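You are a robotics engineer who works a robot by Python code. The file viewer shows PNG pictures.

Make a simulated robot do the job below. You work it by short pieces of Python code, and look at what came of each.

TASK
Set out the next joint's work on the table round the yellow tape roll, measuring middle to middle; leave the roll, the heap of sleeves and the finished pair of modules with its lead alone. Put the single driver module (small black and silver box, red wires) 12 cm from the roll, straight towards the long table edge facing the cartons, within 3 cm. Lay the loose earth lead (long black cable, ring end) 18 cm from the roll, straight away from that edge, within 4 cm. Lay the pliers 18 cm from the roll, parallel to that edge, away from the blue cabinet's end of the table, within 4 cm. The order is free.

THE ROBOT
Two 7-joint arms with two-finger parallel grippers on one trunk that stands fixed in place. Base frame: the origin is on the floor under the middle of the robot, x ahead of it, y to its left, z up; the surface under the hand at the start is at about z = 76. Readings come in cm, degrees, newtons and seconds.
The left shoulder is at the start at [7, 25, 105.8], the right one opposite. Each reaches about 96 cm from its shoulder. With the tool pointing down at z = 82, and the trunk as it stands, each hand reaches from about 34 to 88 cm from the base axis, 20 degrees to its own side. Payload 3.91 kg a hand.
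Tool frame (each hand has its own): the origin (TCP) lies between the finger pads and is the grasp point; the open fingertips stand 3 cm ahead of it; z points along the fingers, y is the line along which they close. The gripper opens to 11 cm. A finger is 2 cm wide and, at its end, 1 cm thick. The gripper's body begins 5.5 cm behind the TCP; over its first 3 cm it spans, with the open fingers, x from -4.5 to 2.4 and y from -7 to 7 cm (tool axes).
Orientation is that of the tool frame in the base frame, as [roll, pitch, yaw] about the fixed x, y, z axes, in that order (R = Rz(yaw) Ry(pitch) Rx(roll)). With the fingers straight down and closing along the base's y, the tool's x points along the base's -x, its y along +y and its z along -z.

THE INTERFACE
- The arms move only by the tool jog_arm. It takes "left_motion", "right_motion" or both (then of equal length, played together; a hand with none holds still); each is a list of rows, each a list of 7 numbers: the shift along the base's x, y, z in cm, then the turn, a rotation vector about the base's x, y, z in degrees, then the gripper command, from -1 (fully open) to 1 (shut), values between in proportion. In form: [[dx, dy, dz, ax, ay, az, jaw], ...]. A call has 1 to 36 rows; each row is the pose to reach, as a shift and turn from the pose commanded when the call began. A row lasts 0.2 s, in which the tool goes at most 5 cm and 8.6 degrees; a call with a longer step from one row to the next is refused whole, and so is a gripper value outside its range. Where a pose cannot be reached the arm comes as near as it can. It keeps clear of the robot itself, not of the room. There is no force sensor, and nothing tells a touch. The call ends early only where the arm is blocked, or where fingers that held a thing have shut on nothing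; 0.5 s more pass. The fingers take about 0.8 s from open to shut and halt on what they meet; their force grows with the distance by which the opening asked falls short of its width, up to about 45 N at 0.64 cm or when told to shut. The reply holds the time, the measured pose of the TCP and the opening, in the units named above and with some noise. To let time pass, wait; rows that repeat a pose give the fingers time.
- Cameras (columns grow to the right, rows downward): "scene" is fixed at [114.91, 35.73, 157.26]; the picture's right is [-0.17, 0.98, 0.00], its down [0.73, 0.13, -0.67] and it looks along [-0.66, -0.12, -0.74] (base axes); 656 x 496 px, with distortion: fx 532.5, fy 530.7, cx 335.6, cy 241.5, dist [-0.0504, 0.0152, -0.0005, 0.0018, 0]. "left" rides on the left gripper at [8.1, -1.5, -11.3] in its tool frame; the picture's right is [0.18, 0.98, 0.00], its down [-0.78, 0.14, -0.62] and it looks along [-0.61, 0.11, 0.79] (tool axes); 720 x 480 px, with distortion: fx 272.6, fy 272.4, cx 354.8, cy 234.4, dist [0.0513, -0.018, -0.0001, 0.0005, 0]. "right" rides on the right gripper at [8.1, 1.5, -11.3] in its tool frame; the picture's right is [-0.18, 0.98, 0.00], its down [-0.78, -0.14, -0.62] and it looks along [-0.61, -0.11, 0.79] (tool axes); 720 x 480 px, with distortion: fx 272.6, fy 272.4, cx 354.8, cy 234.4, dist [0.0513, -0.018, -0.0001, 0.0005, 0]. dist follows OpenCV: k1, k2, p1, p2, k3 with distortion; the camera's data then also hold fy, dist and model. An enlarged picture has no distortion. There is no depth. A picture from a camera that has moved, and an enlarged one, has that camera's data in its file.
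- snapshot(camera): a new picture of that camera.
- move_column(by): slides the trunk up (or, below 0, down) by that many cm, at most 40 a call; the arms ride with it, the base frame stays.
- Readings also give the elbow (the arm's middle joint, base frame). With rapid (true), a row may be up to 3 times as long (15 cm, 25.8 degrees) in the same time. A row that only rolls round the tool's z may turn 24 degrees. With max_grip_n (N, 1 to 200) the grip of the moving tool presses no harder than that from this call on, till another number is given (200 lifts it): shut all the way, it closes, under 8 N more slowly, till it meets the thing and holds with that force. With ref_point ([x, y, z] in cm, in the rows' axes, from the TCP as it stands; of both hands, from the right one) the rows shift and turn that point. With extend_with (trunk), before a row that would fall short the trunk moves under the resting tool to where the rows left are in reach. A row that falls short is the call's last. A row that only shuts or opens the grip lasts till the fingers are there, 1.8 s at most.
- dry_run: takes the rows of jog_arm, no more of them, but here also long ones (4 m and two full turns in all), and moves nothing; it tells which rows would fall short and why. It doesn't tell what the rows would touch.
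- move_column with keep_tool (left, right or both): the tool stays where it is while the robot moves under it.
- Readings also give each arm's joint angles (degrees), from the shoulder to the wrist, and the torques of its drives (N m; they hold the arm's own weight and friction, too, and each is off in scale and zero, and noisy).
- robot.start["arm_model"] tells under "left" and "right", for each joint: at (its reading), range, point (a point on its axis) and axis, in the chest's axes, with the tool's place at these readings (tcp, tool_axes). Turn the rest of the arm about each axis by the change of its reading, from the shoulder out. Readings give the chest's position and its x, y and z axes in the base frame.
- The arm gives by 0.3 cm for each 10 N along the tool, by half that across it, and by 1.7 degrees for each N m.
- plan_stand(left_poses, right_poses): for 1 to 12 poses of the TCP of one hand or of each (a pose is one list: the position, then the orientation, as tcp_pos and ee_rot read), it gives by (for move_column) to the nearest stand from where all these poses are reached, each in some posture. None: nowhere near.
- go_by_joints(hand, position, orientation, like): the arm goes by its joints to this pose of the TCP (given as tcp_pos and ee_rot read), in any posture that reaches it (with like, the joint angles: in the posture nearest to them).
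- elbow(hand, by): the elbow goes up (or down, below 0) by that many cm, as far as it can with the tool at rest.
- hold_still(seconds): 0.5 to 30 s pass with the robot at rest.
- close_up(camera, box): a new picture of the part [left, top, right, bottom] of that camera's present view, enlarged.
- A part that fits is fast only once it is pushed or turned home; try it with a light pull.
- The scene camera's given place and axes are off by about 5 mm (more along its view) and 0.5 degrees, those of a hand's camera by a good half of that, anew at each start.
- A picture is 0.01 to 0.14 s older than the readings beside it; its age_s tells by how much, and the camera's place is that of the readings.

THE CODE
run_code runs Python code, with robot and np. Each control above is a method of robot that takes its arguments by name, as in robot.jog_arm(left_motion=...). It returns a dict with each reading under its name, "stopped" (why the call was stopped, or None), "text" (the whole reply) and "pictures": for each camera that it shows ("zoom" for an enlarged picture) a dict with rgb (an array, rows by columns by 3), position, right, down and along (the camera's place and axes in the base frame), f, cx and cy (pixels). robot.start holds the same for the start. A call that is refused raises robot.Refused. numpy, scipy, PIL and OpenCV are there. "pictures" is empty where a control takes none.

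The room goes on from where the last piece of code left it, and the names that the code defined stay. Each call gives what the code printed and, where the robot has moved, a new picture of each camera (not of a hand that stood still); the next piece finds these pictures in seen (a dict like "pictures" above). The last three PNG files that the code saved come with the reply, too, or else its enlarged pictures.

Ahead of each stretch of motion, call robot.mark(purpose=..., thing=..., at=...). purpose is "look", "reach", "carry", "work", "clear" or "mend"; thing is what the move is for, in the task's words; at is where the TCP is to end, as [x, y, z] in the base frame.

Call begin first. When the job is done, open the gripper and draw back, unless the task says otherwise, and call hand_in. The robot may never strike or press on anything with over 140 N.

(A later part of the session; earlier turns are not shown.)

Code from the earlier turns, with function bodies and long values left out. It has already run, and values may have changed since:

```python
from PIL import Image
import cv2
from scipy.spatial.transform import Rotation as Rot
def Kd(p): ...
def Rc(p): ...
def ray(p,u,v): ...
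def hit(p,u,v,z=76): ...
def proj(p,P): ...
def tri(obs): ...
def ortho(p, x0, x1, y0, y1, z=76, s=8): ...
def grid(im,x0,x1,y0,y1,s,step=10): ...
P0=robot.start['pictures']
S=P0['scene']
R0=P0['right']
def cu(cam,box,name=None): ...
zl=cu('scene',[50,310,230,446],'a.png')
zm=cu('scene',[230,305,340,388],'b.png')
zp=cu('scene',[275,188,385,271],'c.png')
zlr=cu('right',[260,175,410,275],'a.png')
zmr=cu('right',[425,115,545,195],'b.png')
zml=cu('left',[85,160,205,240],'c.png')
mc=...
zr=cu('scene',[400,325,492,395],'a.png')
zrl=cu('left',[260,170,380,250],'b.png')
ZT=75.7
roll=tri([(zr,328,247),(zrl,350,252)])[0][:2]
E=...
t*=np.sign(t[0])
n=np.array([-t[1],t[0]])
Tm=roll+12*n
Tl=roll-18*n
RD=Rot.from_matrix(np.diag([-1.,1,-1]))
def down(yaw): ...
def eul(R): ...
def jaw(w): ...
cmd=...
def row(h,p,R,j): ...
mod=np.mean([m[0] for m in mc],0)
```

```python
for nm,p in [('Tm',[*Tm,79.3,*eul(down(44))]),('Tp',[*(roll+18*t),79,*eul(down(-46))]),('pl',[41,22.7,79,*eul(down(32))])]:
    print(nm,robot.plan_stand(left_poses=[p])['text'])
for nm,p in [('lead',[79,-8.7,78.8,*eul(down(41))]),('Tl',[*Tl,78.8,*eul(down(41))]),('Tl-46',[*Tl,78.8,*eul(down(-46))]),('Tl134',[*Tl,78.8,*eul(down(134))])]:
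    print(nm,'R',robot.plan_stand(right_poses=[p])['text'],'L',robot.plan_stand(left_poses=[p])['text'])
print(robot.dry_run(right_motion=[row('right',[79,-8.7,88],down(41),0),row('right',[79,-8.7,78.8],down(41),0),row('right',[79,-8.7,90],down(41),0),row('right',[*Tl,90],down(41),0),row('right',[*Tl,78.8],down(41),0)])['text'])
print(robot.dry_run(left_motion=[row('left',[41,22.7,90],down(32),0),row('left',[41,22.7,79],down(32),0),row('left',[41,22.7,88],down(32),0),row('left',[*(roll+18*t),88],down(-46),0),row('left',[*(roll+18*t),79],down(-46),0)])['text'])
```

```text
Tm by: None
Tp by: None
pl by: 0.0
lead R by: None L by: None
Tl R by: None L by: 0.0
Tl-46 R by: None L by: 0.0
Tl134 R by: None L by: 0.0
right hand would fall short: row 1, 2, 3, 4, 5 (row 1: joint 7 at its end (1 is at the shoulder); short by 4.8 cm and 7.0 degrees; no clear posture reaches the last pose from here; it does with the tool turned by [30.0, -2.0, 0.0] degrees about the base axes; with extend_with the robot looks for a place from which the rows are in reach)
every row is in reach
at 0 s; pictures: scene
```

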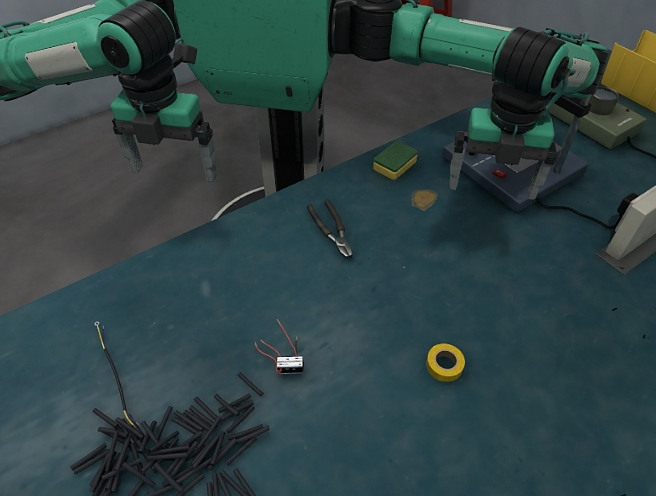

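```python
from scipy.optimize import least_squares
AM=robot.start['arm_model'];CP=np.array(robot.start['chest position']);CA=np.array(robot.start['chest axes']).T
def fk(h,q,dz=0,full=False):
    m=AM[h];Rm=np.eye(3);tt=np.zeros(3);pts=[]
    for i in range(7):
        a=np.array(m['axis'][i]);a=a/np.linalg.norm(a);p=np.array(m['point'][i])
        pts.append(CA@(Rm@p+tt)+CP+[0,0,dz])
        Ri=Rot.from_rotvec(a*np.radians(q[i]-m['at'][i])).as_matrix()
        tt=Rm@(p-Ri@p)+tt;Rm=Rm@Ri
    P=CA@(Rm@np.array(m['tcp'])+tt)+CP+[0,0,dz];Rt=CA@Rm@np.array(m['tool_axes']).T
    return (P,Rt,np.array(pts)) if full else (P,Rt)
def ik(h,p,R,q0,dz=0,margin=2):
    rg=np.array(AM[h]['range']);lo=rg[:,0]+margin;hi=rg[:,1]-margin
    q0=np.clip(q0,lo+1e-3,hi-1e-3)
    def f(q):
        P,Rt=fk(h,q,dz)
        return np.r_[P-p,(Rot.from_matrix(Rt)*R.inv()).as_rotvec()*40,(q-q0)*0.001]
    r=least_squares(f,q0,bounds=(lo,hi));e=f(r.x)
    return r.x,np.linalg.norm(e[:3]),np.degrees(np.linalg.norm(e[3:6])/40)
def lean(az,ang): # fingers point towards azimuth az by ang
    a=np.radians(az); return Rot.from_rotvec(np.radians(ang)*np.array([np.sin(a),-np.cos(a),0]))
qL=np.array(AM['left']['at']);qR=np.array(AM['right']['at'])
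print(fk('left',qL)[0],fk('right',qR)[0])
np.set_printoptions(suppress=True,precision=2,linewidth=150)
print('left at lead')
for az,an in [(0,0),(-25,8),(-25,12),(-25,16),(10,15),(10,20),(41,25),(41,35),(41,45)]:
    R=lean(az,an)*down(41);p=np.array([79.4,-8.2,76.])-3*R.as_matrix()[:,2]
    print(az,an,*ik('left',p,R,qL))
print('right at target')
for az,an in [(60,20),(75,20),(45,30),(60,25),(75,25),(60,30),(75,30),(90,25),(90,30)]:
    R=lean(az,an)*down(az-180);p=np.array([*Tl,76.])-3*R.as_matrix()[:,2]
    print(az,an,*ik('right',p,R,np.r_[qR[:6],0]))
print('left at Tm',*ik('left',[*Tm,79.3],down(44),qL))
a=cu('scene',[180,120,240,190],'a.png');b=cu('right',[180,180,300,300],'b.png');c=cu('left',[410,185,530,300],'c.png')
```

```text
[ 49.627396  48.80824  104.600653] [ 57.446236   0.275572 107.133569]
left at lead
0 0 [ 83.83 -21.   -89.9    7.47  86.87 -82.99  69.58] 2.3729923995934814 1.6018683814377817
-25 8 [ 82.74 -18.5  -83.78  12.74  79.29 -77.2   72.39] 0.0028012482450860765 0.001768463895016805
-25 12 [ 81.19 -10.55 -82.78  29.43  74.94 -75.16  81.23] 0.0006451915199271494 0.0003470686378382481
-25 16 [ 79.8   -6.35 -81.71  38.31  70.93 -72.73  86.08] 0.00041364891714976485 0.00021758362796981304
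10 15 [ 81.73 -12.9  -86.31  29.48  69.05 -76.71  85.29] 0.0006602024386270129 0.00036687846998514684
10 20 [ 80.66  -9.66 -86.08  37.99  62.67 -75.73  91.41] 0.0004413316280328062 0.0002526186574890706
41 25 [ 81.46 -21.   -90.06  20.38  59.27 -80.86  86.08] 0.33359503442347654 0.22293967094584374
41 35 [ 79.45 -21.   -90.13  25.07  47.18 -82.47  92.23] 0.1551575605343906 0.10400298152101903
41 45 [ 76.83 -21.   -90.08  28.96  34.74 -85.01  97.19] 0.3044199046340936 0.20526498016846156
right at target
60 20 [  77.04  -20.32  -88.28   60.39 -110.97   70.71   21.92] 0.00013231976155800082 0.00010184913631637047
75 20 [  76.83  -19.79  -87.21   58.35 -105.41   69.65    3.11] 0.00015566358350717544 3.996696530231729e-05
45 30 [  72.83  -17.35  -87.55   70.13 -128.89   69.52   45.49] 0.00012521762952966096 0.00022160813384908238
60 25 [  75.11  -17.54  -87.43   65.46 -115.99   67.5    24.63] 0.00011836641189689452 0.00014069605424248902
75 25 [  75.03  -16.8   -86.28   63.08 -108.44   65.67    4.78] 0.0001310572915790611 7.770927568549197e-05
60 30 [  72.74  -15.06  -86.37   69.87 -121.53   64.55   26.92] 0.00011556460978917669 0.00017912191231252432
75 30 [  72.93  -14.1   -85.26   67.16 -111.74   61.75    6.06] 0.00011719759204930752 0.00011376523638032435
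90 25 [  74.68  -17.43  -84.49   58.54 -100.96   66.72  -16.18] 0.00017517660582017707 4.1738392023644686e-05
90 30 [  72.67  -14.76  -83.23   62.02 -101.94   62.8   -16.35] 0.00015387161164190073 6.21468861447141e-05
left at Tm [ 81.04  37.05 -79.46  29.76  82.03 -86.32  36.28] 0.0006251252384246675 0.0003611317334620155
at 0 s; pictures: a.png, b.png, c.png
```

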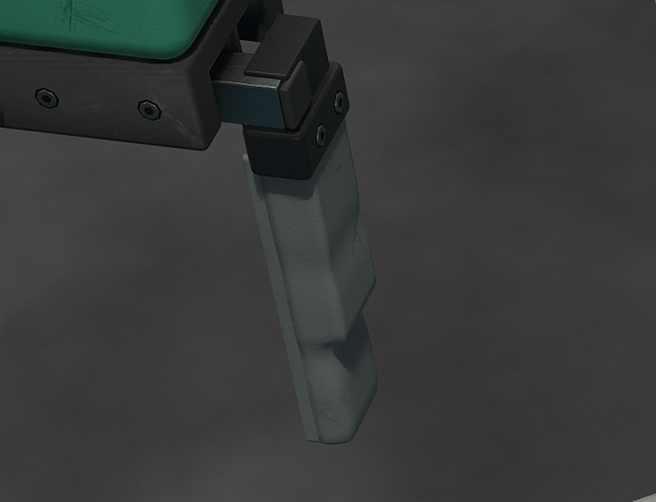

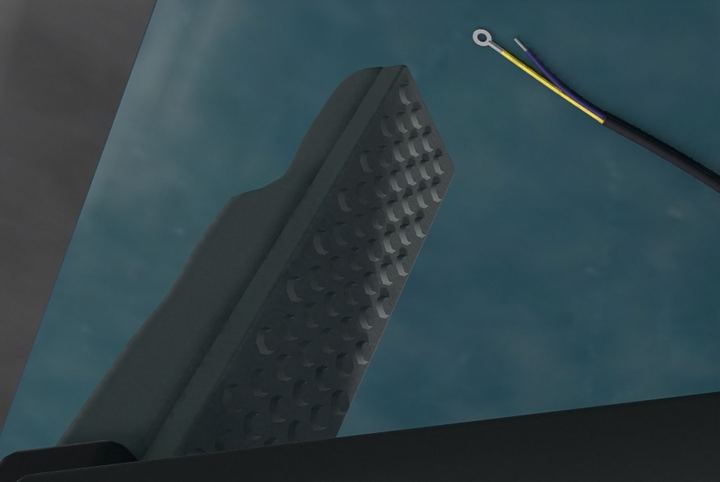

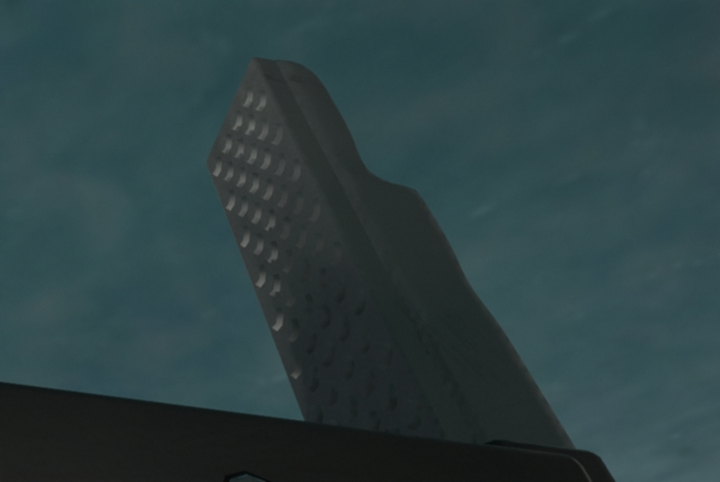

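```python
for az,an in [(-25,7),(-25,9),(-25,11),(-25,14),(0,11),(0,14),(10,16)]:
    R=lean(az,an)*down(41);p=np.array([79.4,-8.2,75.9])-3*R.as_matrix()[:,2]
    print(az,an,robot.dry_run(left_motion=[row('left',[65,20,86],R,0),row('left',p+[0,0,7],R,0),row('left',p,R,0)],right_motion=[row('right',[50,-35,106],down(-40),-1)]*3)['text'])
for az,an in [(70,14),(70,18),(70,22),(70,26)]:
    R=lean(az,an)*down(az-180);p=np.array([*Tl,76.])-3*R.as_matrix()[:,2]
    print(az,an,robot.dry_run(right_motion=[row('right',[79,-8.7,88],down(-139),0),row('right',p+[0,0,7],R,0),row('right',p,R,0)],left_motion=[row('left',[45,70,108],down(20),-1)]*3)['text'])
```

```text
-25 7 left hand would fall short: row 3 (row 3: the arm is stretched; short by 1.2 cm and 0.0 degrees; no clear posture reaches the last pose from here; it does with the tool turned by [-23.0, -20.0, -2.0] degrees about the base axes; with extend_with the robot looks for a place from which the rows are in reach)
-25 9 every row is in reach
-25 11 every row is in reach
-25 14 every row is in reach
0 11 every row is in reach
0 14 every row is in reach
10 16 every row is in reach
70 14 right hand would fall short: row 3 (row 3: joint 2 at its end (1 is at the shoulder); short by 5.9 cm and 0.0 degrees; the last pose is in reach with the trunk moved by -5.0 cm; with extend_with the robot looks for a place from which the rows are in reach)
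70 18 every row is in reach
70 22 every row is in reach
70 26 every row is in reach
at 0 s; pictures: scene
```

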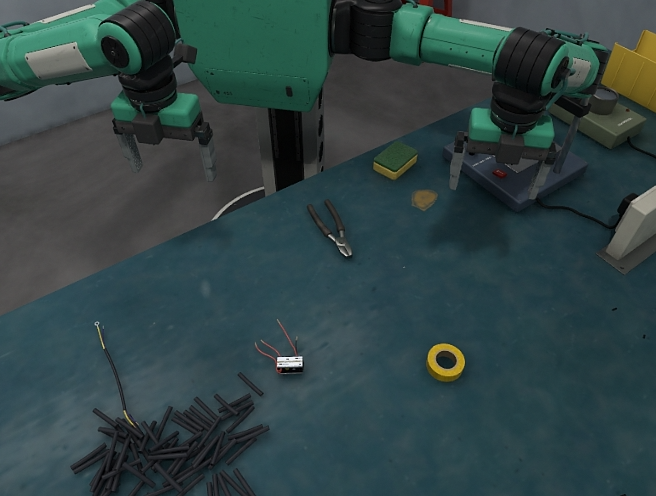

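```python
from scipy.special import comb
from scipy.spatial.transform import Slerp
def path(h,pts,R1=None,j1=None,vmax=4.2,wmax=7.8,rot_span=(0,1),jaw_span=(0,1),nmin=2,N=None):
    """Bezier from the commanded pose through control points pts; eased; returns absolute poses"""
    c=cmd[h];C=np.array([c['p']]+[np.array(p,float) for p in pts]);d=len(C)-1
    R1=c['R'] if R1 is None else R1; j1=c['j'] if j1 is None else j1
    u=np.linspace(0,1,400);B=sum(comb(d,i)*(u**i*(1-u)**(d-i))[:,None]*C[i] for i in range(d+1))
    L=np.r_[0,np.cumsum(np.linalg.norm(np.diff(B,axis=0),axis=1))]+1e-9*u;L/=L[-1]
    sl=Slerp([0,1],Rot.concatenate([c['R'],R1]))
    for k in ([N] if N else range(nmin,80)):
        tt=np.linspace(0,1,2001);v=np.minimum(1,np.minimum(tt,1-tt)/min(.5,2.5/k));s=np.cumsum(v);s=(s-s[0])/(s[-1]-s[0])
        s=np.interp(np.arange(k+1)/k,tt,s)
        P=np.stack([np.interp(s,L,B[:,i]) for i in range(3)],1)
        sr=np.clip((s-rot_span[0])/(rot_span[1]-rot_span[0]),0,1);Rs=sl(sr)
        if np.linalg.norm(np.diff(P,axis=0),axis=1).max()<=vmax and np.degrees((Rs[1:]*Rs[:-1].inv()).magnitude()).max()<=wmax: break
    sj=np.clip((s-jaw_span[0])/(jaw_span[1]-jaw_span[0]),0,1)
    return [(P[i],Rs[i],c['j']+(j1-c['j'])*sj[i]) for i in range(1,len(s))]
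def show(r,hs):
    print('stopped',r['stopped'],'t',r['time_s'],'chest',r.get('chest position'))
    for h in hs: print(h,'cmd',cmd[h]['p'],eul(cmd[h]['R']),'\n  meas',r[h+'_tcp_pos'],r[h+'_ee_rot'],'w',r[h+'_grip_width'],'\n  q',r[h+'_joint angles'],'tq',r[h+'_joint torques'])
def go(check=True,**kw):
    global last
    hs=[h for h in('left','right') if h in kw];ps={h:kw.pop(h) for h in hs}
    args={h+'_motion':[row(h,*x) for x in ps[h]] for h in hs}
    if check:
        d=robot.dry_run(**args)['text']
        if 'every row is in reach' not in d: raise RuntimeError(d)
    r=robot.jog_arm(**args,**kw);last=r
    for h in hs:
        p,R,j=ps[h][-1];cmd[h]=dict(p=np.array(p,float),R=R,j=j)
    show(r,hs)
    if r['stopped']: print(r['text']);raise RuntimeError('stopped')
    return r
def grip(h,j,**kw): return go(check=False,**{h:[(cmd[h]['p'],cmd[h]['R'],j)]},**kw)
robot.mark(purpose='reach',thing='single driver module',at=[72.76,20.59,79.3])
ps=path('left',[[68,30,102],[72.76,20.59,96],[72.76,20.59,86]],down(12),jaw(6.8),rot_span=(0,.9),jaw_span=(0,.8));print(len(ps))
r=go(left=ps)
zz=cu('left',[250,130,460,270],'a.png')
```

```text
14
stopped None t 4.0 chest [0.53, 0.21, 105.74]
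left cmd [72.76 20.59 86.  ] [180.0, 0.0, -168.0] 
  meas [72.68, 20.34, 86.24] [179.8, -0.2, -167.9] w 6.7 
  q [87.5, 29.1, -85.8, 69.9, 86.6, -92.2, 52.8] tq [26.54, 0.93, 9.35, -0.43, 0.16, -0.18, -0.01]
at 4 s; pictures: scene, left, a.png
```

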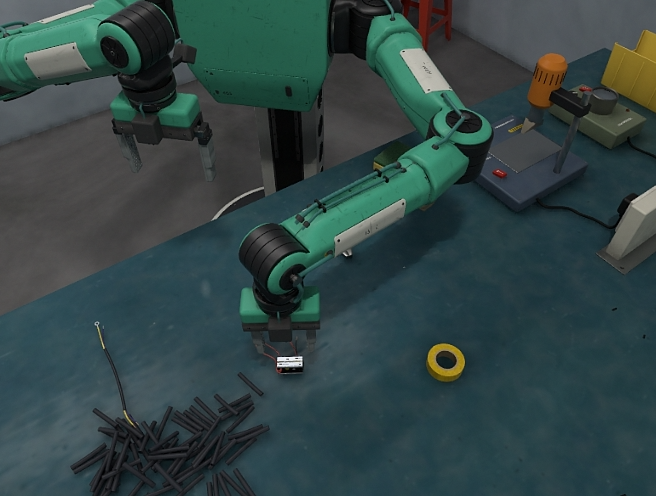

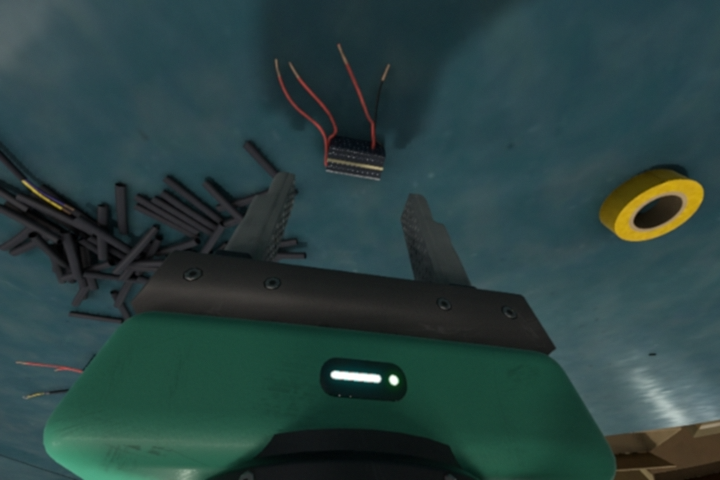

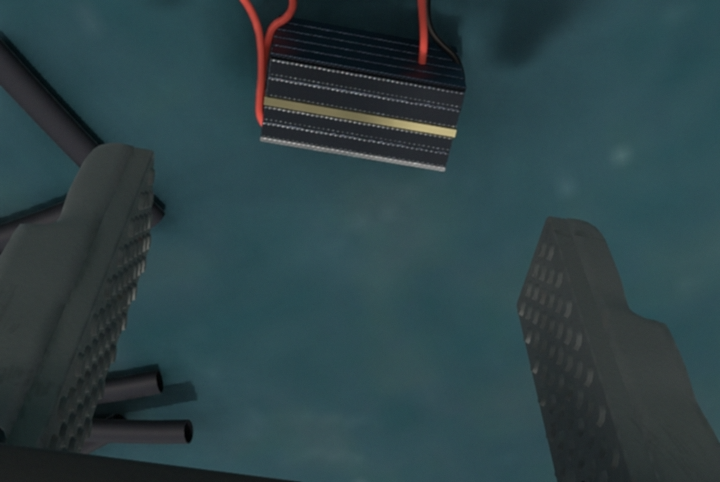

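```python
cs=[(270,59),(465,90),(445,171),(260,140)]
print(np.array([hit(zz,u,v,78.3) for u,v in cs]), np.mean([hit(zz,u,v,78.3) for u,v in cs],0))
for (u,v),b in zip(cs,[(331,315),(487,311),(517,371),(365,374)]): print(tri([(zz,u,v),(zml,*b)]))
print('tips',hit(zz,153,151,83.24),hit(zz,549,217,83.24),hit(zz,517,309,83.24))
print('table corner',hit(S,605,48,ZT))
r=robot.snapshot(camera='scene');print(r['text'])
```

```text
[[72.27 18.22 78.3 ]
 [71.34 22.25 78.3 ]
 [73.19 22.67 78.3 ]
 [74.05 18.61 78.3 ]] [72.71 20.44 78.3 ]
(array([72.26, 18.23, 78.36]), array([0.02, 0.02]))
(array([71.4 , 22.29, 78.26]), array([0.06, 0.06]))
(array([73.26, 22.7 , 78.33]), array([0.08, 0.08]))
(array([74.07, 18.63, 78.4 ]), array([0.07, 0.07]))
tips [72.58 16.67 83.24] [71.21 23.26 83.24] [73.12 23.67 83.24]
table corner [-52.5   92.02  75.7 ]
taken
at 4 s; pictures: none, as the robot has not moved
```

```python
cmd['left']['p']=cmd['left']['p']+np.array([-0.08,-0.25,0.24])
robot.mark(purpose='reach',thing='single driver module',at=[72.73,20.47,79.3])
r=go(left=path('left',[[72.73,20.47,79.3]],vmax=2.5))
r=grip('left',1.0,max_grip_n=15)
```

```text
stopped None t 5.4 chest [0.53, 0.21, 105.74]
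left cmd [72.73 20.47 79.3 ] [180.0, 0.0, -168.0] 
  meas [72.67, 20.48, 79.34] [179.8, -0.2, -167.9] w 6.7 
  q [81.8, 28.7, -86.4, 68.5, 83.2, -87.2, 51.9] tq [26.01, 1.14, 9.28, 0.03, 0.1, -0.04, -0.1]
stopped None t 10.5 chest [0.56, 0.1, 105.57]
left cmd [72.73 20.47 79.3 ] [180.0, 0.0, -168.0] 
  meas [72.76, 20.6, 79.36] [180.0, 0.2, -167.9] w 4.32 
  q [82.7, 29.0, -87.9, 69.0, 84.1, -86.1, 52.2] tq [25.92, 1.4, 9.43, 0.02, 0.07, -0.09, -0.01]
at 11 s; pictures: scene, left
```

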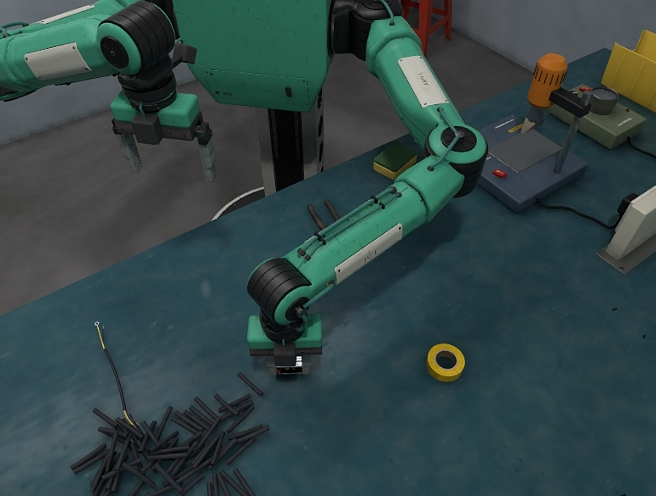

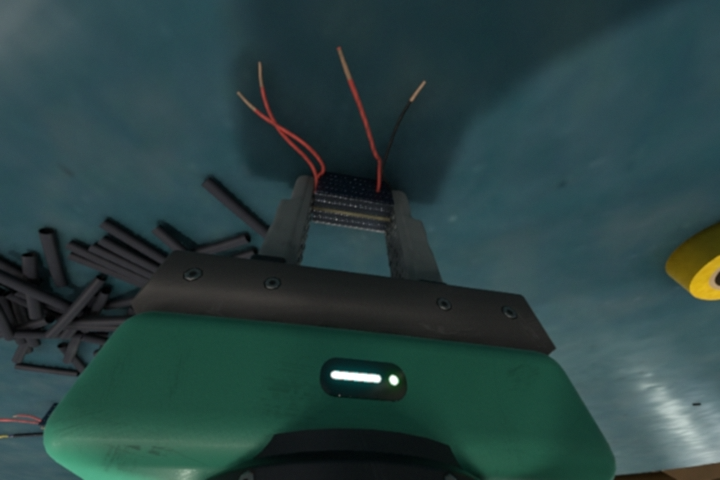

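```python
Tm2=Tm+0.6*n-0.3*t
robot.mark(purpose='carry',thing='single driver module',at=[*Tm2.round(2),79.35])
ps=path('left',[[72.73,20.47,92],[73,30,90],[*(Tm2+[0,-3]),90],[*Tm2,92],[*Tm2,79.35]],down(44.4),rot_span=(.12,.8),vmax=3.5);print(len(ps));print(np.array([p[0] for p in ps]))
r=go(left=ps)
zz=cu('scene',[400,320,580,456],'a.png')
```

```text
17
[[72.73 20.48 79.96]
 [72.74 20.68 81.93]
 [72.8  21.73 84.86]
 [72.97 24.02 87.16]
 [73.24 27.01 88.51]
 [73.56 30.19 89.25]
 [73.9  33.44 89.67]
 [74.26 36.7  89.89]
 [74.63 39.97 89.96]
 [75.01 43.23 89.88]
 [75.4  46.49 89.61]
 [75.77 49.7  89.01]
 [76.11 52.66 87.66]
 [76.3  54.55 85.03]
 [76.34 55.11 81.97]
 [76.34 55.18 80.  ]
 [76.34 55.19 79.35]]
stopped None t 15.5 chest [0.65, 0.17, 105.67]
left cmd [76.34 55.19 79.35] [-180.0, 0.0, -135.6] 
  meas [76.38, 55.28, 79.29] [179.9, 0.2, -135.5] w 4.32 
  q [83.2, 37.6, -86.0, 29.6, 87.3, -84.9, 36.4] tq [25.99, 2.27, 5.04, -0.41, 0.15, -0.13, -0.09]
at 16 s; pictures: scene, left, a.png
```

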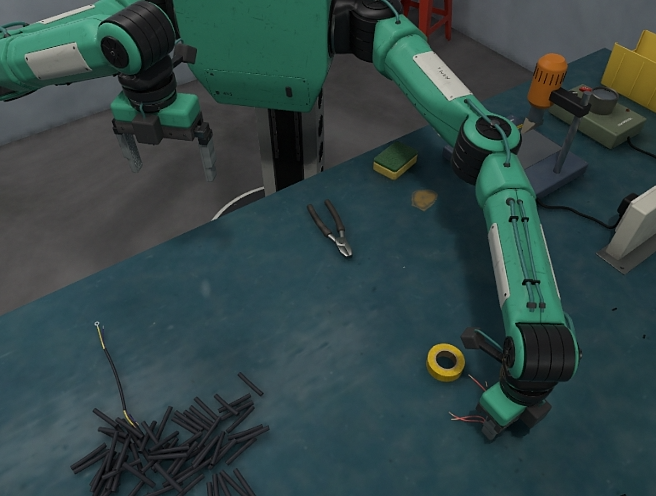

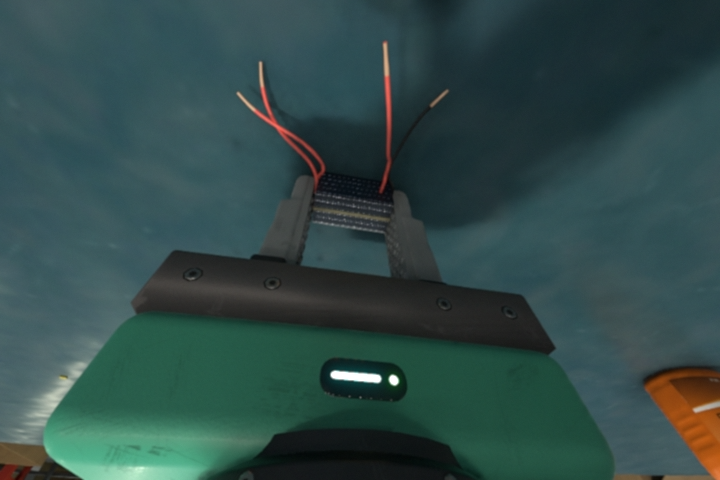

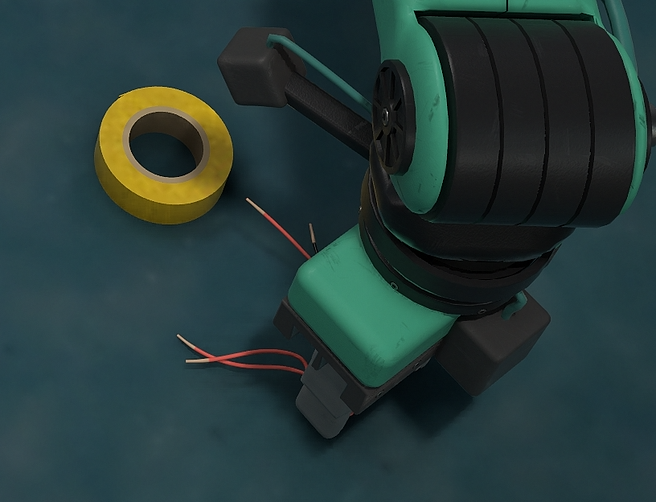

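```python
def camat(h,p,R):
    s=1 if h=='left' else -1;M=R.as_matrix()
    d=dict(P0[h]);d['position']=np.array(p)+M@[8.1,-1.5*s,-11.3]
    d['right']=M@[.18*s,.984,0];d['down']=M@[-.776,.14*s,-.616];d['along']=M@[-.606,.11*s,.788];return d
def tn(tt,nn,z): return [*(tt*t+nn*n),z]
print(np.array([-52.5,92])@t,np.array([-52.5,92])@n)
pts=[tn(-150,nn,z) for z in (60,130) for nn in (20,85,150)]
for yaw,az,an in [(44,134,30),(44,134,40),(60,134,35),(75,134,35),(75,134,45)]:
    R=lean(az,an)*down(yaw);c=camat('left',[66,58,102],R)
    print(yaw,az,an,np.degrees((R*cmd['left']['R'].inv()).magnitude()).round(),proj(c,pts).round().tolist(),ik('left',[66,58,102],R,np.array(last['left_joint angles']))[0])
```

```text
-102.46916876244208 26.838767727564665
44 134 30 30.0 [[728.0, -92.0], [633.0, 91.0], [537.0, 221.0], [-22077.0, 9586.0], [855.0, 182.0], [704.0, 325.0]] [ 112.59   42.88 -117.88   49.29   88.28 -113.     41.84]
44 134 40 40.0 [[668.0, -139.0], [558.0, 74.0], [487.0, 199.0], [-448.0, 688.0], [780.0, 133.0], [628.0, 274.0]] [ 114.8    36.82 -132.56   46.17   92.91 -113.     39.48]
60 134 35 38.0 [[694.0, -13.0], [546.0, 146.0], [458.0, 239.0], [783.0, 127.0], [712.0, 251.0], [559.0, 339.0]] [ 113.97   39.91 -125.37   47.73   90.57 -113.     56.74]
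75 134 35 46.0 [[642.0, 85.0], [501.0, 188.0], [410.0, 255.0], [811.0, 212.0], [608.0, 306.0], [477.0, 361.0]] [ 113.97   39.91 -125.37   47.73   90.58 -113.     71.74]
75 134 45 54.0 [[595.0, 39.0], [466.0, 150.0], [384.0, 222.0], [737.0, 156.0], [560.0, 253.0], [449.0, 314.0]] [ 115.12   33.69 -139.52   44.63   95.26 -113.     69.08]
at 16 s; pictures: none, as the robot has not moved
```

```python
robot.mark(purpose='clear',thing='single driver module',at=[71,60,98])
ps=path('left',[[*Tm2,90],[75,56,95],[71,60,98]],lean(134,35)*down(55),jaw(6.8),rot_span=(.3,1),jaw_span=(-1,0),wmax=8.2);print(len(ps))
ps=[(cmd['left']['p'],cmd['left']['R'],jaw(6.8))]+ps
r=go(left=ps)
Lk=r['pictures']['left'] if 'left' in r['pictures'] else robot.snapshot(camera='left')['pictures']['left']
Image.fromarray(Lk['rgb']).resize((1440,960),Image.LANCZOS).rotate(135,expand=True).save('a.png')
```

```text
9
stopped None t 18.8 chest [0.67, 0.14, 105.67]
left cmd [71. 60. 98.] [145.5, 6.28, -126.95] 
  meas [71.14, 60.18, 98.1] [145.5, 6.1, -127.0] w 6.78 
  q [98.1, 29.0, -99.0, 17.4, 65.3, -112.2, 35.4] tq [26.98, -1.11, 2.39, -2.28, -0.34, -0.31, -0.05]
at 19 s; pictures: scene, left, a.png
```

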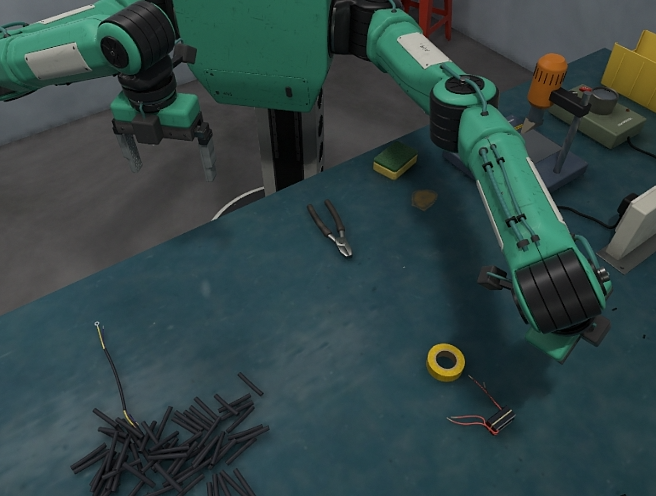

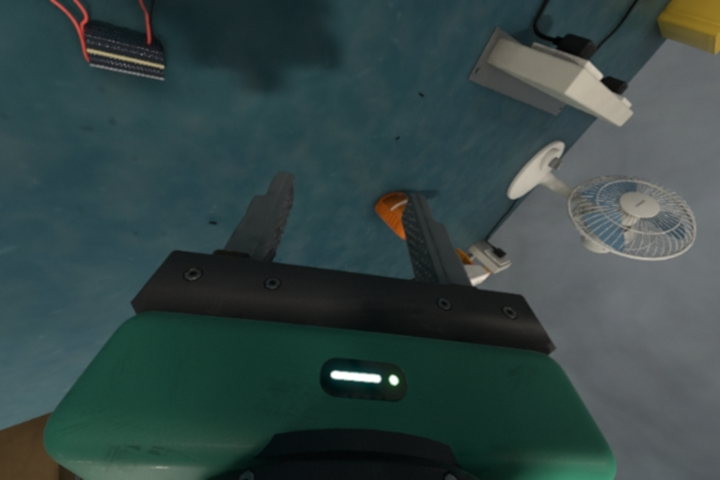

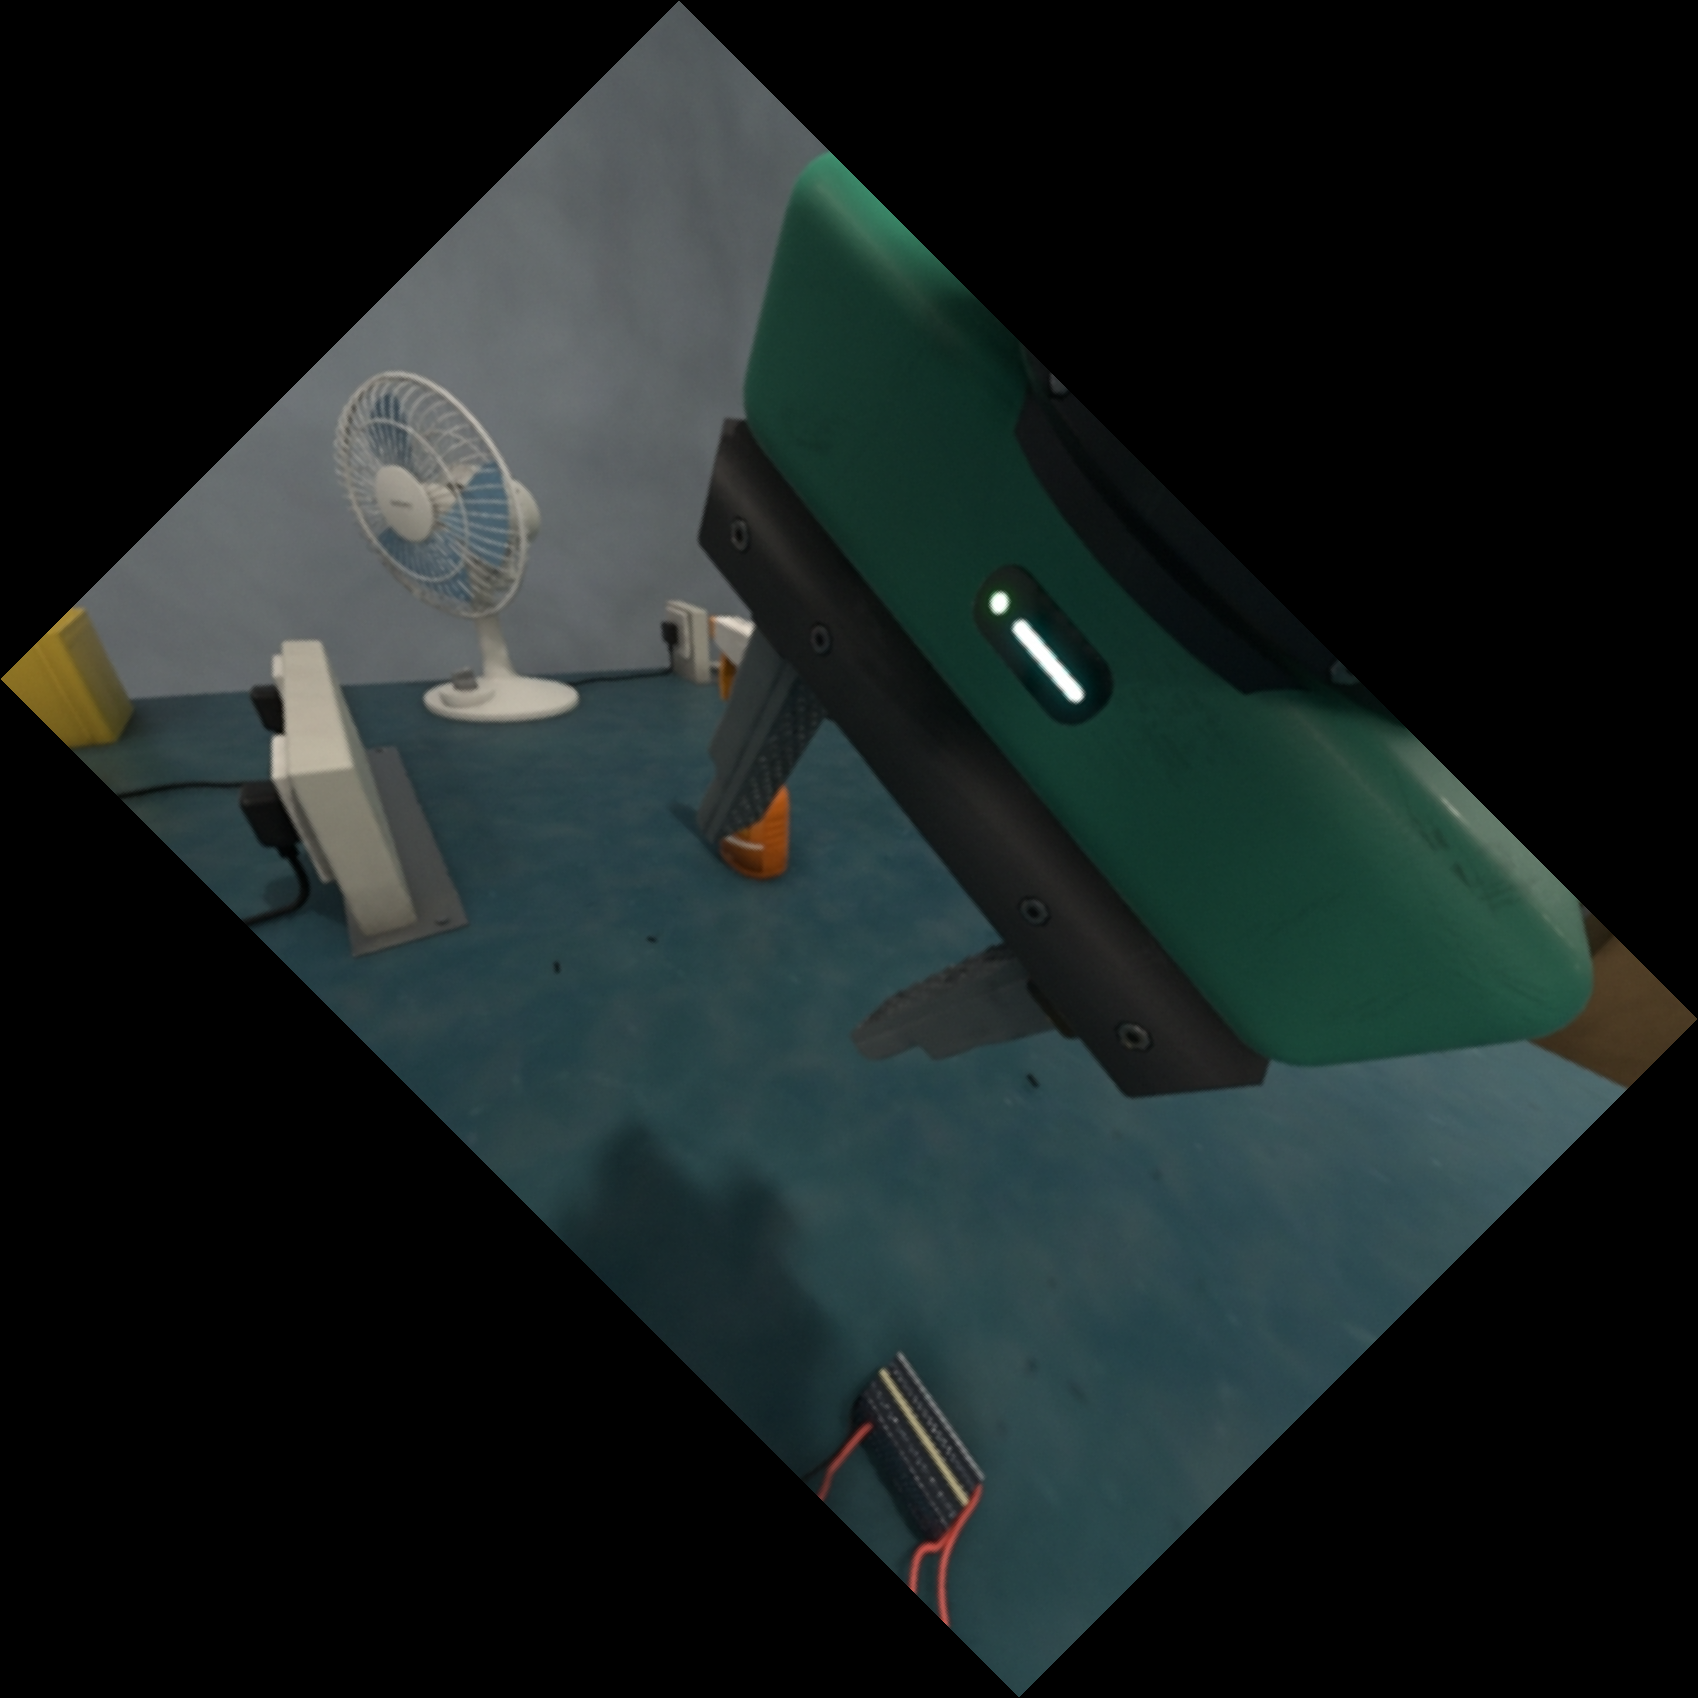

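```python
mask=np.ones((480,720),np.uint8)
cv2.fillPoly(mask,[np.array([(35,480),(105,375),(150,293),(240,197),(265,220),(235,288),(475,258),(447,165),(500,190),(560,250),(597,312),(590,340),(675,470),(675,480)])],0)
A,E_=np.meshgrid(np.radians(np.arange(-70,-10,3)),np.radians(np.arange(-18,10,3)))
D=np.stack([np.cos(A)*np.cos(E_),np.sin(A)*np.cos(E_),np.sin(E_)],-1).reshape(-1,3)
Rg=lean(41,17)*down(-139)
res=[]
for yaw in range(-150,10,10):
  for az in range(-90,30,15):
    for an in (20,25,30,35,40,50,60):
        R=lean(az,an)*down(yaw);c=camat('right',[68,-6,103],R)
        q=D@Rc(c);ok=(q[:,2]>.5);uv=proj(c,c['position']+300*D)
        ok&=(uv[:,0]>0)&(uv[:,0]<719)&(uv[:,1]>0)&(uv[:,1]<479)
        vis=mask[uv[ok,1].astype(int),uv[ok,0].astype(int)].sum()/len(D)
        cost=np.degrees((R*cmd['right']['R'].inv()).magnitude()+(Rg*R.inv()).magnitude())
        res.append((vis,cost,yaw,az,an))
res=np.array(res)
for th in (.6,.75,.85,.95):
    a=res[res[:,0]>th];a=a[np.argsort(a[:,1])][:4]
    for x in a: print(x,*ik('right',[68,-6,103],lean(x[3],x[4])*down(x[2]),qR))
```

```text
[  0.7  171.72 -80.   -30.    50.  ] [  94.33   15.99  -81.46   93.41 -135.95  109.93  -35.61] 0.0001088124149718251 0.00020047486544387568
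[  0.72 171.83 -70.   -30.    50.  ] [  96.01   16.2   -83.58   93.41 -133.99  108.69  -44.3 ] 9.939353883532689e-05 0.00018648686566636563
[  0.66 172.31 -90.   -30.    50.  ] [  92.55   15.7   -79.21   93.42 -138.08  111.2   -27.06] 0.00011793233512834271 0.00021434560044730235
[  0.71 172.62 -60.   -30.    50.  ] [  97.6    16.34  -85.59   93.41 -132.18  107.49  -53.11] 8.982223853135197e-05 0.00017250179075207228
[  0.8  174.27 -70.   -45.    50.  ] [ 102.03   11.33  -91.9    85.71 -124.78  113.    -46.18] 8.932874864658806e-05 0.00016212098754595557
[  0.8  174.81 -60.   -45.    50.  ] [ 102.03   11.32  -91.89   85.71 -124.78  113.    -56.19] 7.263569339032011e-05 0.00014378541331130622
[  0.77 176.1  -50.   -45.    50.  ] [ 102.68   11.3   -92.77   85.71 -123.92  112.43  -65.76] 5.963159970211552e-05 0.00012805200083657002
[  0.76 176.58 -60.   -60.    50.  ] [ 109.58    5.42 -103.95   76.62 -109.41  113.    -58.82] 6.600588302706869e-05 0.00013538785276397505
[  0.88 183.13 -70.   -30.    60.  ] [  95.8    15.83  -87.04   96.3  -143.38  109.95  -42.73] 0.0001062442898927117 0.0002048342482146128
[  0.9  184.12 -60.   -30.    60.  ] [  97.62   15.89  -89.24   96.3  -141.3   108.8   -51.15] 9.802214709176725e-05 0.0001923344208716259
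[  0.9  185.87 -70.   -45.    60.  ] [ 105.2     9.64  -99.47   87.63 -128.45  113.    -42.89] 0.00010682970842596346 0.00018307241823330977
[  0.91 185.94 -50.   -30.    60.  ] [  99.36   15.88  -91.35   96.29 -139.36  107.65  -59.69] 8.97268023016971e-05 0.00018005886496207758
[  0.95 188.17 -50.   -45.    60.  ] [ 105.2     9.64  -99.47   87.63 -128.45  113.    -62.89] 7.050247185883443e-05 0.00014584899736816686
[  0.95 197.54 -20.   -30.    60.  ] [ 104.16   15.53  -97.16   96.29 -134.21  104.23  -85.91] 6.670505581914264e-05 0.00014607433181638445
[  0.97 203.97 -10.   -30.    60.  ] [ 105.62   15.33  -98.93   96.29 -132.69  103.12  -94.83] 6.069544997212575e-05 0.00013665249986651316
[  0.95 205.33 -10.   -45.    60.  ] [ 108.39    8.99 -103.59   87.62 -124.27  110.21 -100.68] 3.6632798924985234e-05 9.832425949133786e-05
at 19 s; pictures: none, as the robot has not moved
```

```python
robot.mark(purpose='look',thing='blue cabinet',at=[72,-8,104])
ps=path('right',[[72,-8,104]],lean(-38,55)*down(-62),jaw(8),wmax=8.3);print(len(ps))
r=go(right=ps)
Rk=r['pictures']['right']
def pano(p,az0,az1,e0,e1,s=10):
    A,E_=np.meshgrid(np.radians(np.arange(az1,az0,-1/s)),np.radians(np.arange(e1,e0,-1/s)))
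    D=np.stack([np.cos(A)*np.cos(E_),np.sin(A)*np.cos(E_),np.sin(E_)],-1)
    q=D@Rc(p);K,d=Kd(p);a=q[...,0]/q[...,2];b=q[...,1]/q[...,2];r2=a*a+b*b;f=1+d[0]*r2+d[1]*r2*r2
    u=K[0,0]*a*f+K[0,2];v=K[1,1]*b*f+K[1,2];bad=(q[...,2]<=0)|(r2>3.2);u[bad]=-9
    return cv2.remap(p['rgb'],u.astype('f4'),v.astype('f4'),cv2.INTER_CUBIC)
Image.fromarray(pano(Rk,-110,20,-55,35)).save('a.png')
```

```text
13
stopped None t 22.9 chest [0.66, 0.13, 105.7]
right cmd [ 72.  -8. 104.] [149.85, 48.45, 104.18] 
  meas [71.78, -8.18, 104.12] [149.6, 48.3, 103.7] w 7.89 
  q [109.6, 13.6, -102.6, 86.0, -123.4, 100.4, -50.6] tq [27.12, 0.4, 10.01, -0.49, -0.62, 0.35, 0.56]
Traceback (most recent call last):
  File "code18", line 4, in <module>
    Rk=r['pictures']['right']
       ~~~~~~~~~~~~~^^^^^^^^^
KeyError: 'right'
at 23 s; pictures: scene, right
```

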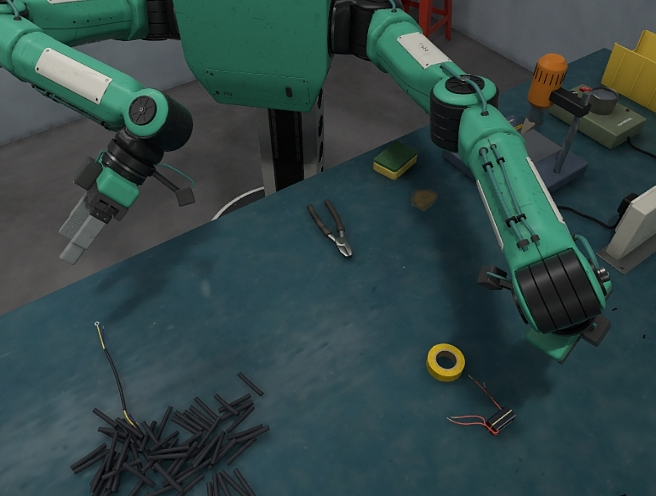

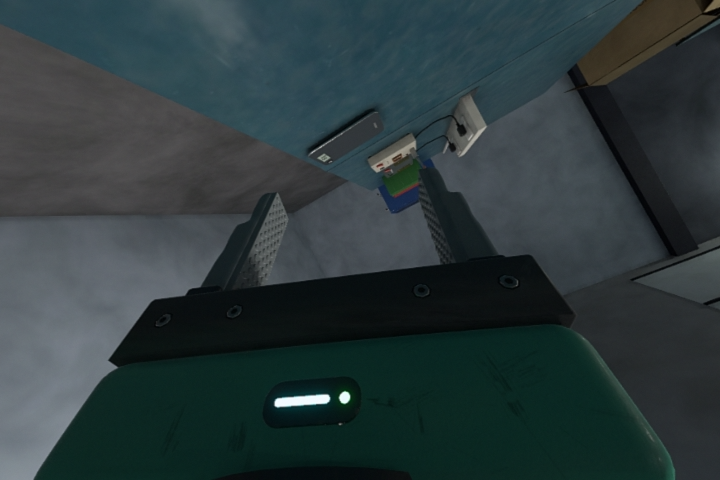

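```python
zz=cu('right',[340,125,475,225]);Image.fromarray(zz['rgb']).rotate(150,expand=True).save('a.png')
zm2=cu('scene',[420,335,540,445],'b.png')
```

```text
at 23 s; pictures: a.png, b.png
```

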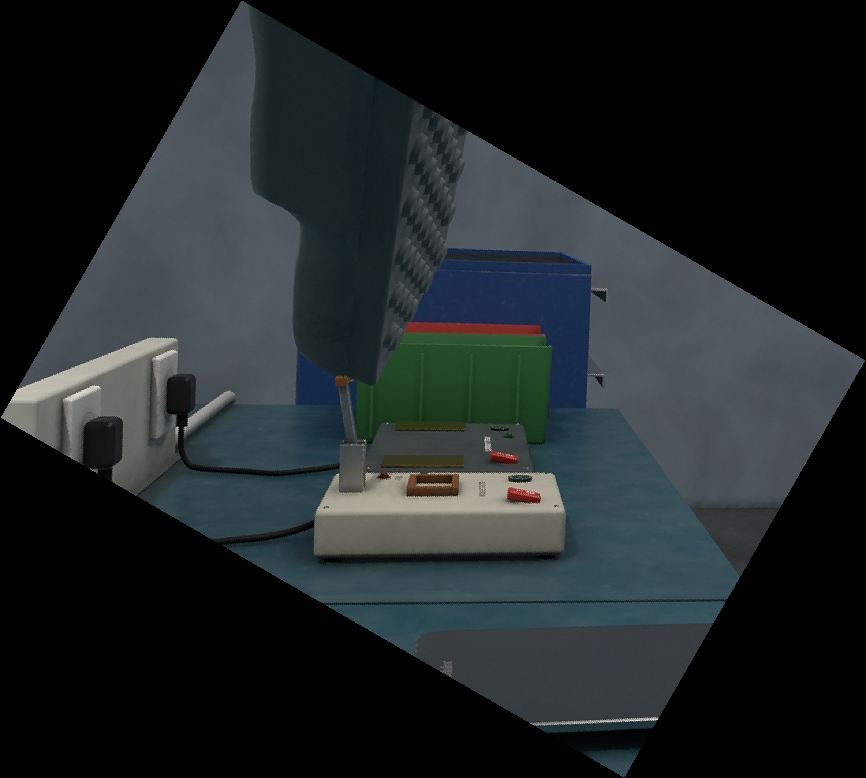

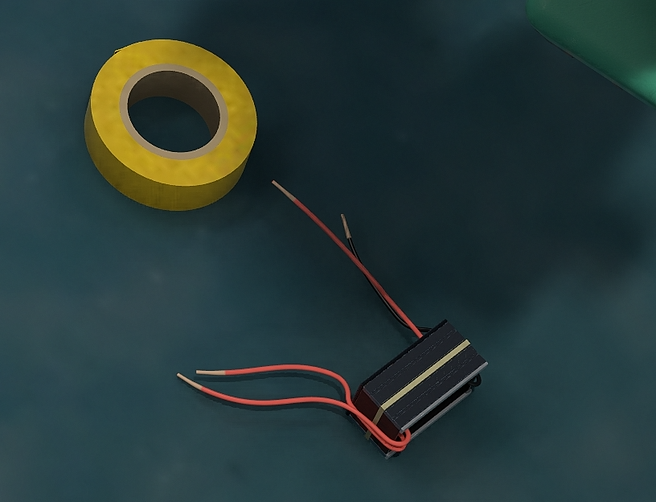

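```python
Tp=roll-18*t
print('module now',np.mean([hit(zm2,u,v,78.3) for u,v in [(362,385),(447,320),(487,363),(402,431)]],0),'roll',hit(zm2,173,111,77.6))
Rg=lean(40,17)*down(-140);zg=Rg.as_matrix()[:,2]
tip=np.array([79.7,-8.1,76.1]);G=tip-3*zg;H=G+[0,0,5]
print(G,H)
robot.mark(purpose='reach',thing='loose earth lead',at=G.round(2).tolist())
cmd['right']['p']=cmd['right']['p']+np.array([-0.2,-0.15,0.12])
ps=path('right',[[H[0],H[1],96],H],Rg,jaw(3.2),rot_span=(0,.92),jaw_span=(0,.8),wmax=8.3);print(len(ps))
r=go(right=ps)
zz=cu('right',[230,20,470,260],'a.png')
```

```text
module now [76.74 55.09 78.3 ] roll [67.57 46.27 77.6 ]
[79.03 -8.66 78.97] [79.03 -8.66 83.97]
16
stopped None t 26.4 chest [0.53, 0.15, 105.67]
right cmd [79.03 -8.66 83.97] [180.0, -17.0, 40.0] 
  meas [79.24, -8.61, 83.93] [-180.0, -16.7, 39.8] w 3.26 
  q [81.1, 17.4, -77.2, 60.0, -103.0, 77.3, 1.3] tq [30.97, -1.05, 8.84, 5.89, 0.03, -0.21, 0.51]
at 26 s; pictures: scene, right, a.png
```

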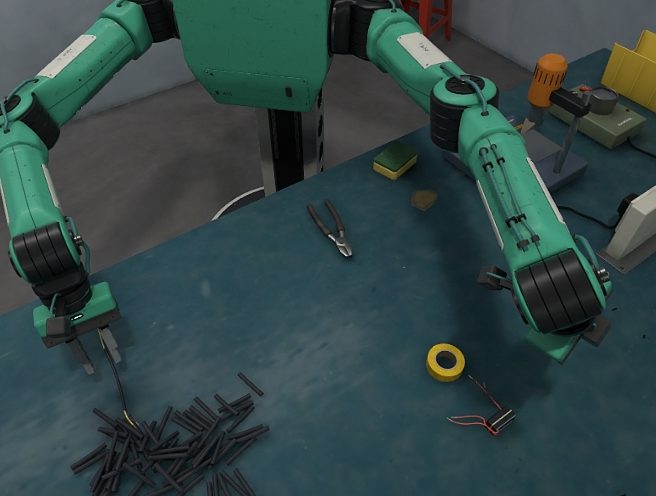

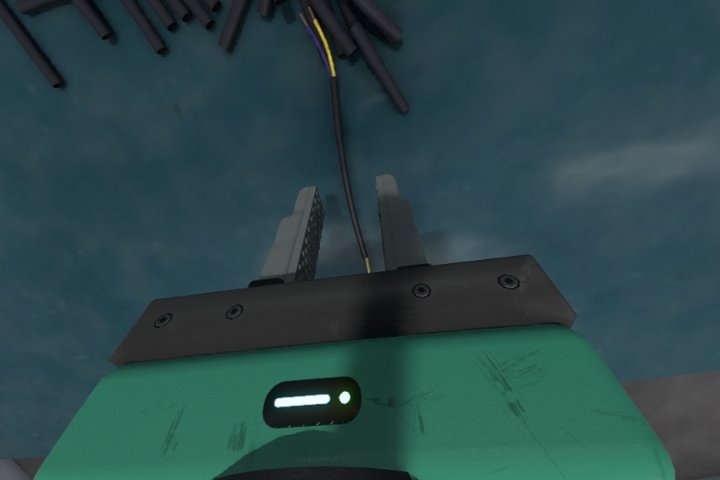

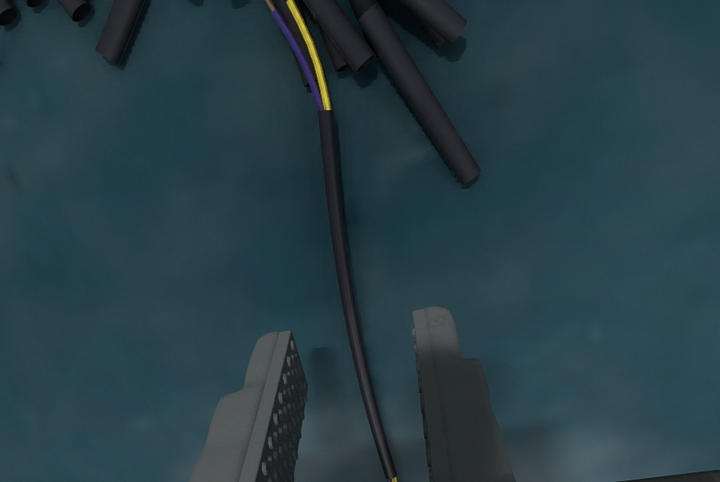

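```python
Rh=seen['right']
print('sheath b',tri([(zz,325,110),(zlr,470,347)]),tri([(zz,325,110),(zl,276,364)]))
print('sheath a',tri([(zz,391,477),(zlr,201,169)]),tri([(zz,391,477),(zl,206,143)]))
print('tips',tri([(Rh,300,14),(zlr,551,368)]),tri([(Rh,310,7),(zlr,545,379)]))
print('dark spot',tri([(zz,12,178),(zlr,662,159)]))
for u,v in [(331,170),(337,235),(347,300),(360,360),(375,420)]: print(hit(zz,u,v,76.25))
M=Rot.from_euler('xyz',last['right_ee_rot'],degrees=True).as_matrix();p=np.array(last['right_tcp_pos'])
print(proj(zz,[p+M@[x,y,3] for x in(1,-1) for y in(-1.62,1.62)]))
z2=cu('right',[290,90,410,170],'a.png')
```

```text
sheath b (array([84.8 , -3.53, 77.14]), array([0.19, 0.19])) (array([85.12, -3.48, 76.95]), array([0.29, 0.29]))
sheath a (array([ 74.68, -12.03,  76.63]), array([0.19, 0.19])) (array([ 75.32, -11.67,  77.36]), array([0.27, 0.27]))
tips (array([86.57, -0.39, 77.16]), array([0.22, 0.22])) (array([87.17, -0.74, 77.11]), array([0.2, 0.2]))
dark spot (array([77.58,  5.07, 76.41]), array([0.24, 0.24]))
[83.45 -4.23 76.25]
[81.72 -5.41 76.25]
[79.93 -6.82 76.25]
[78.21 -8.35 76.25]
[ 76.39 -10.08  76.25]
[[306.45 325.71]
 [419.89 307.12]
 [322.49 383.88]
 [428.07 367.86]]
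at 26 s; pictures: a.png
```

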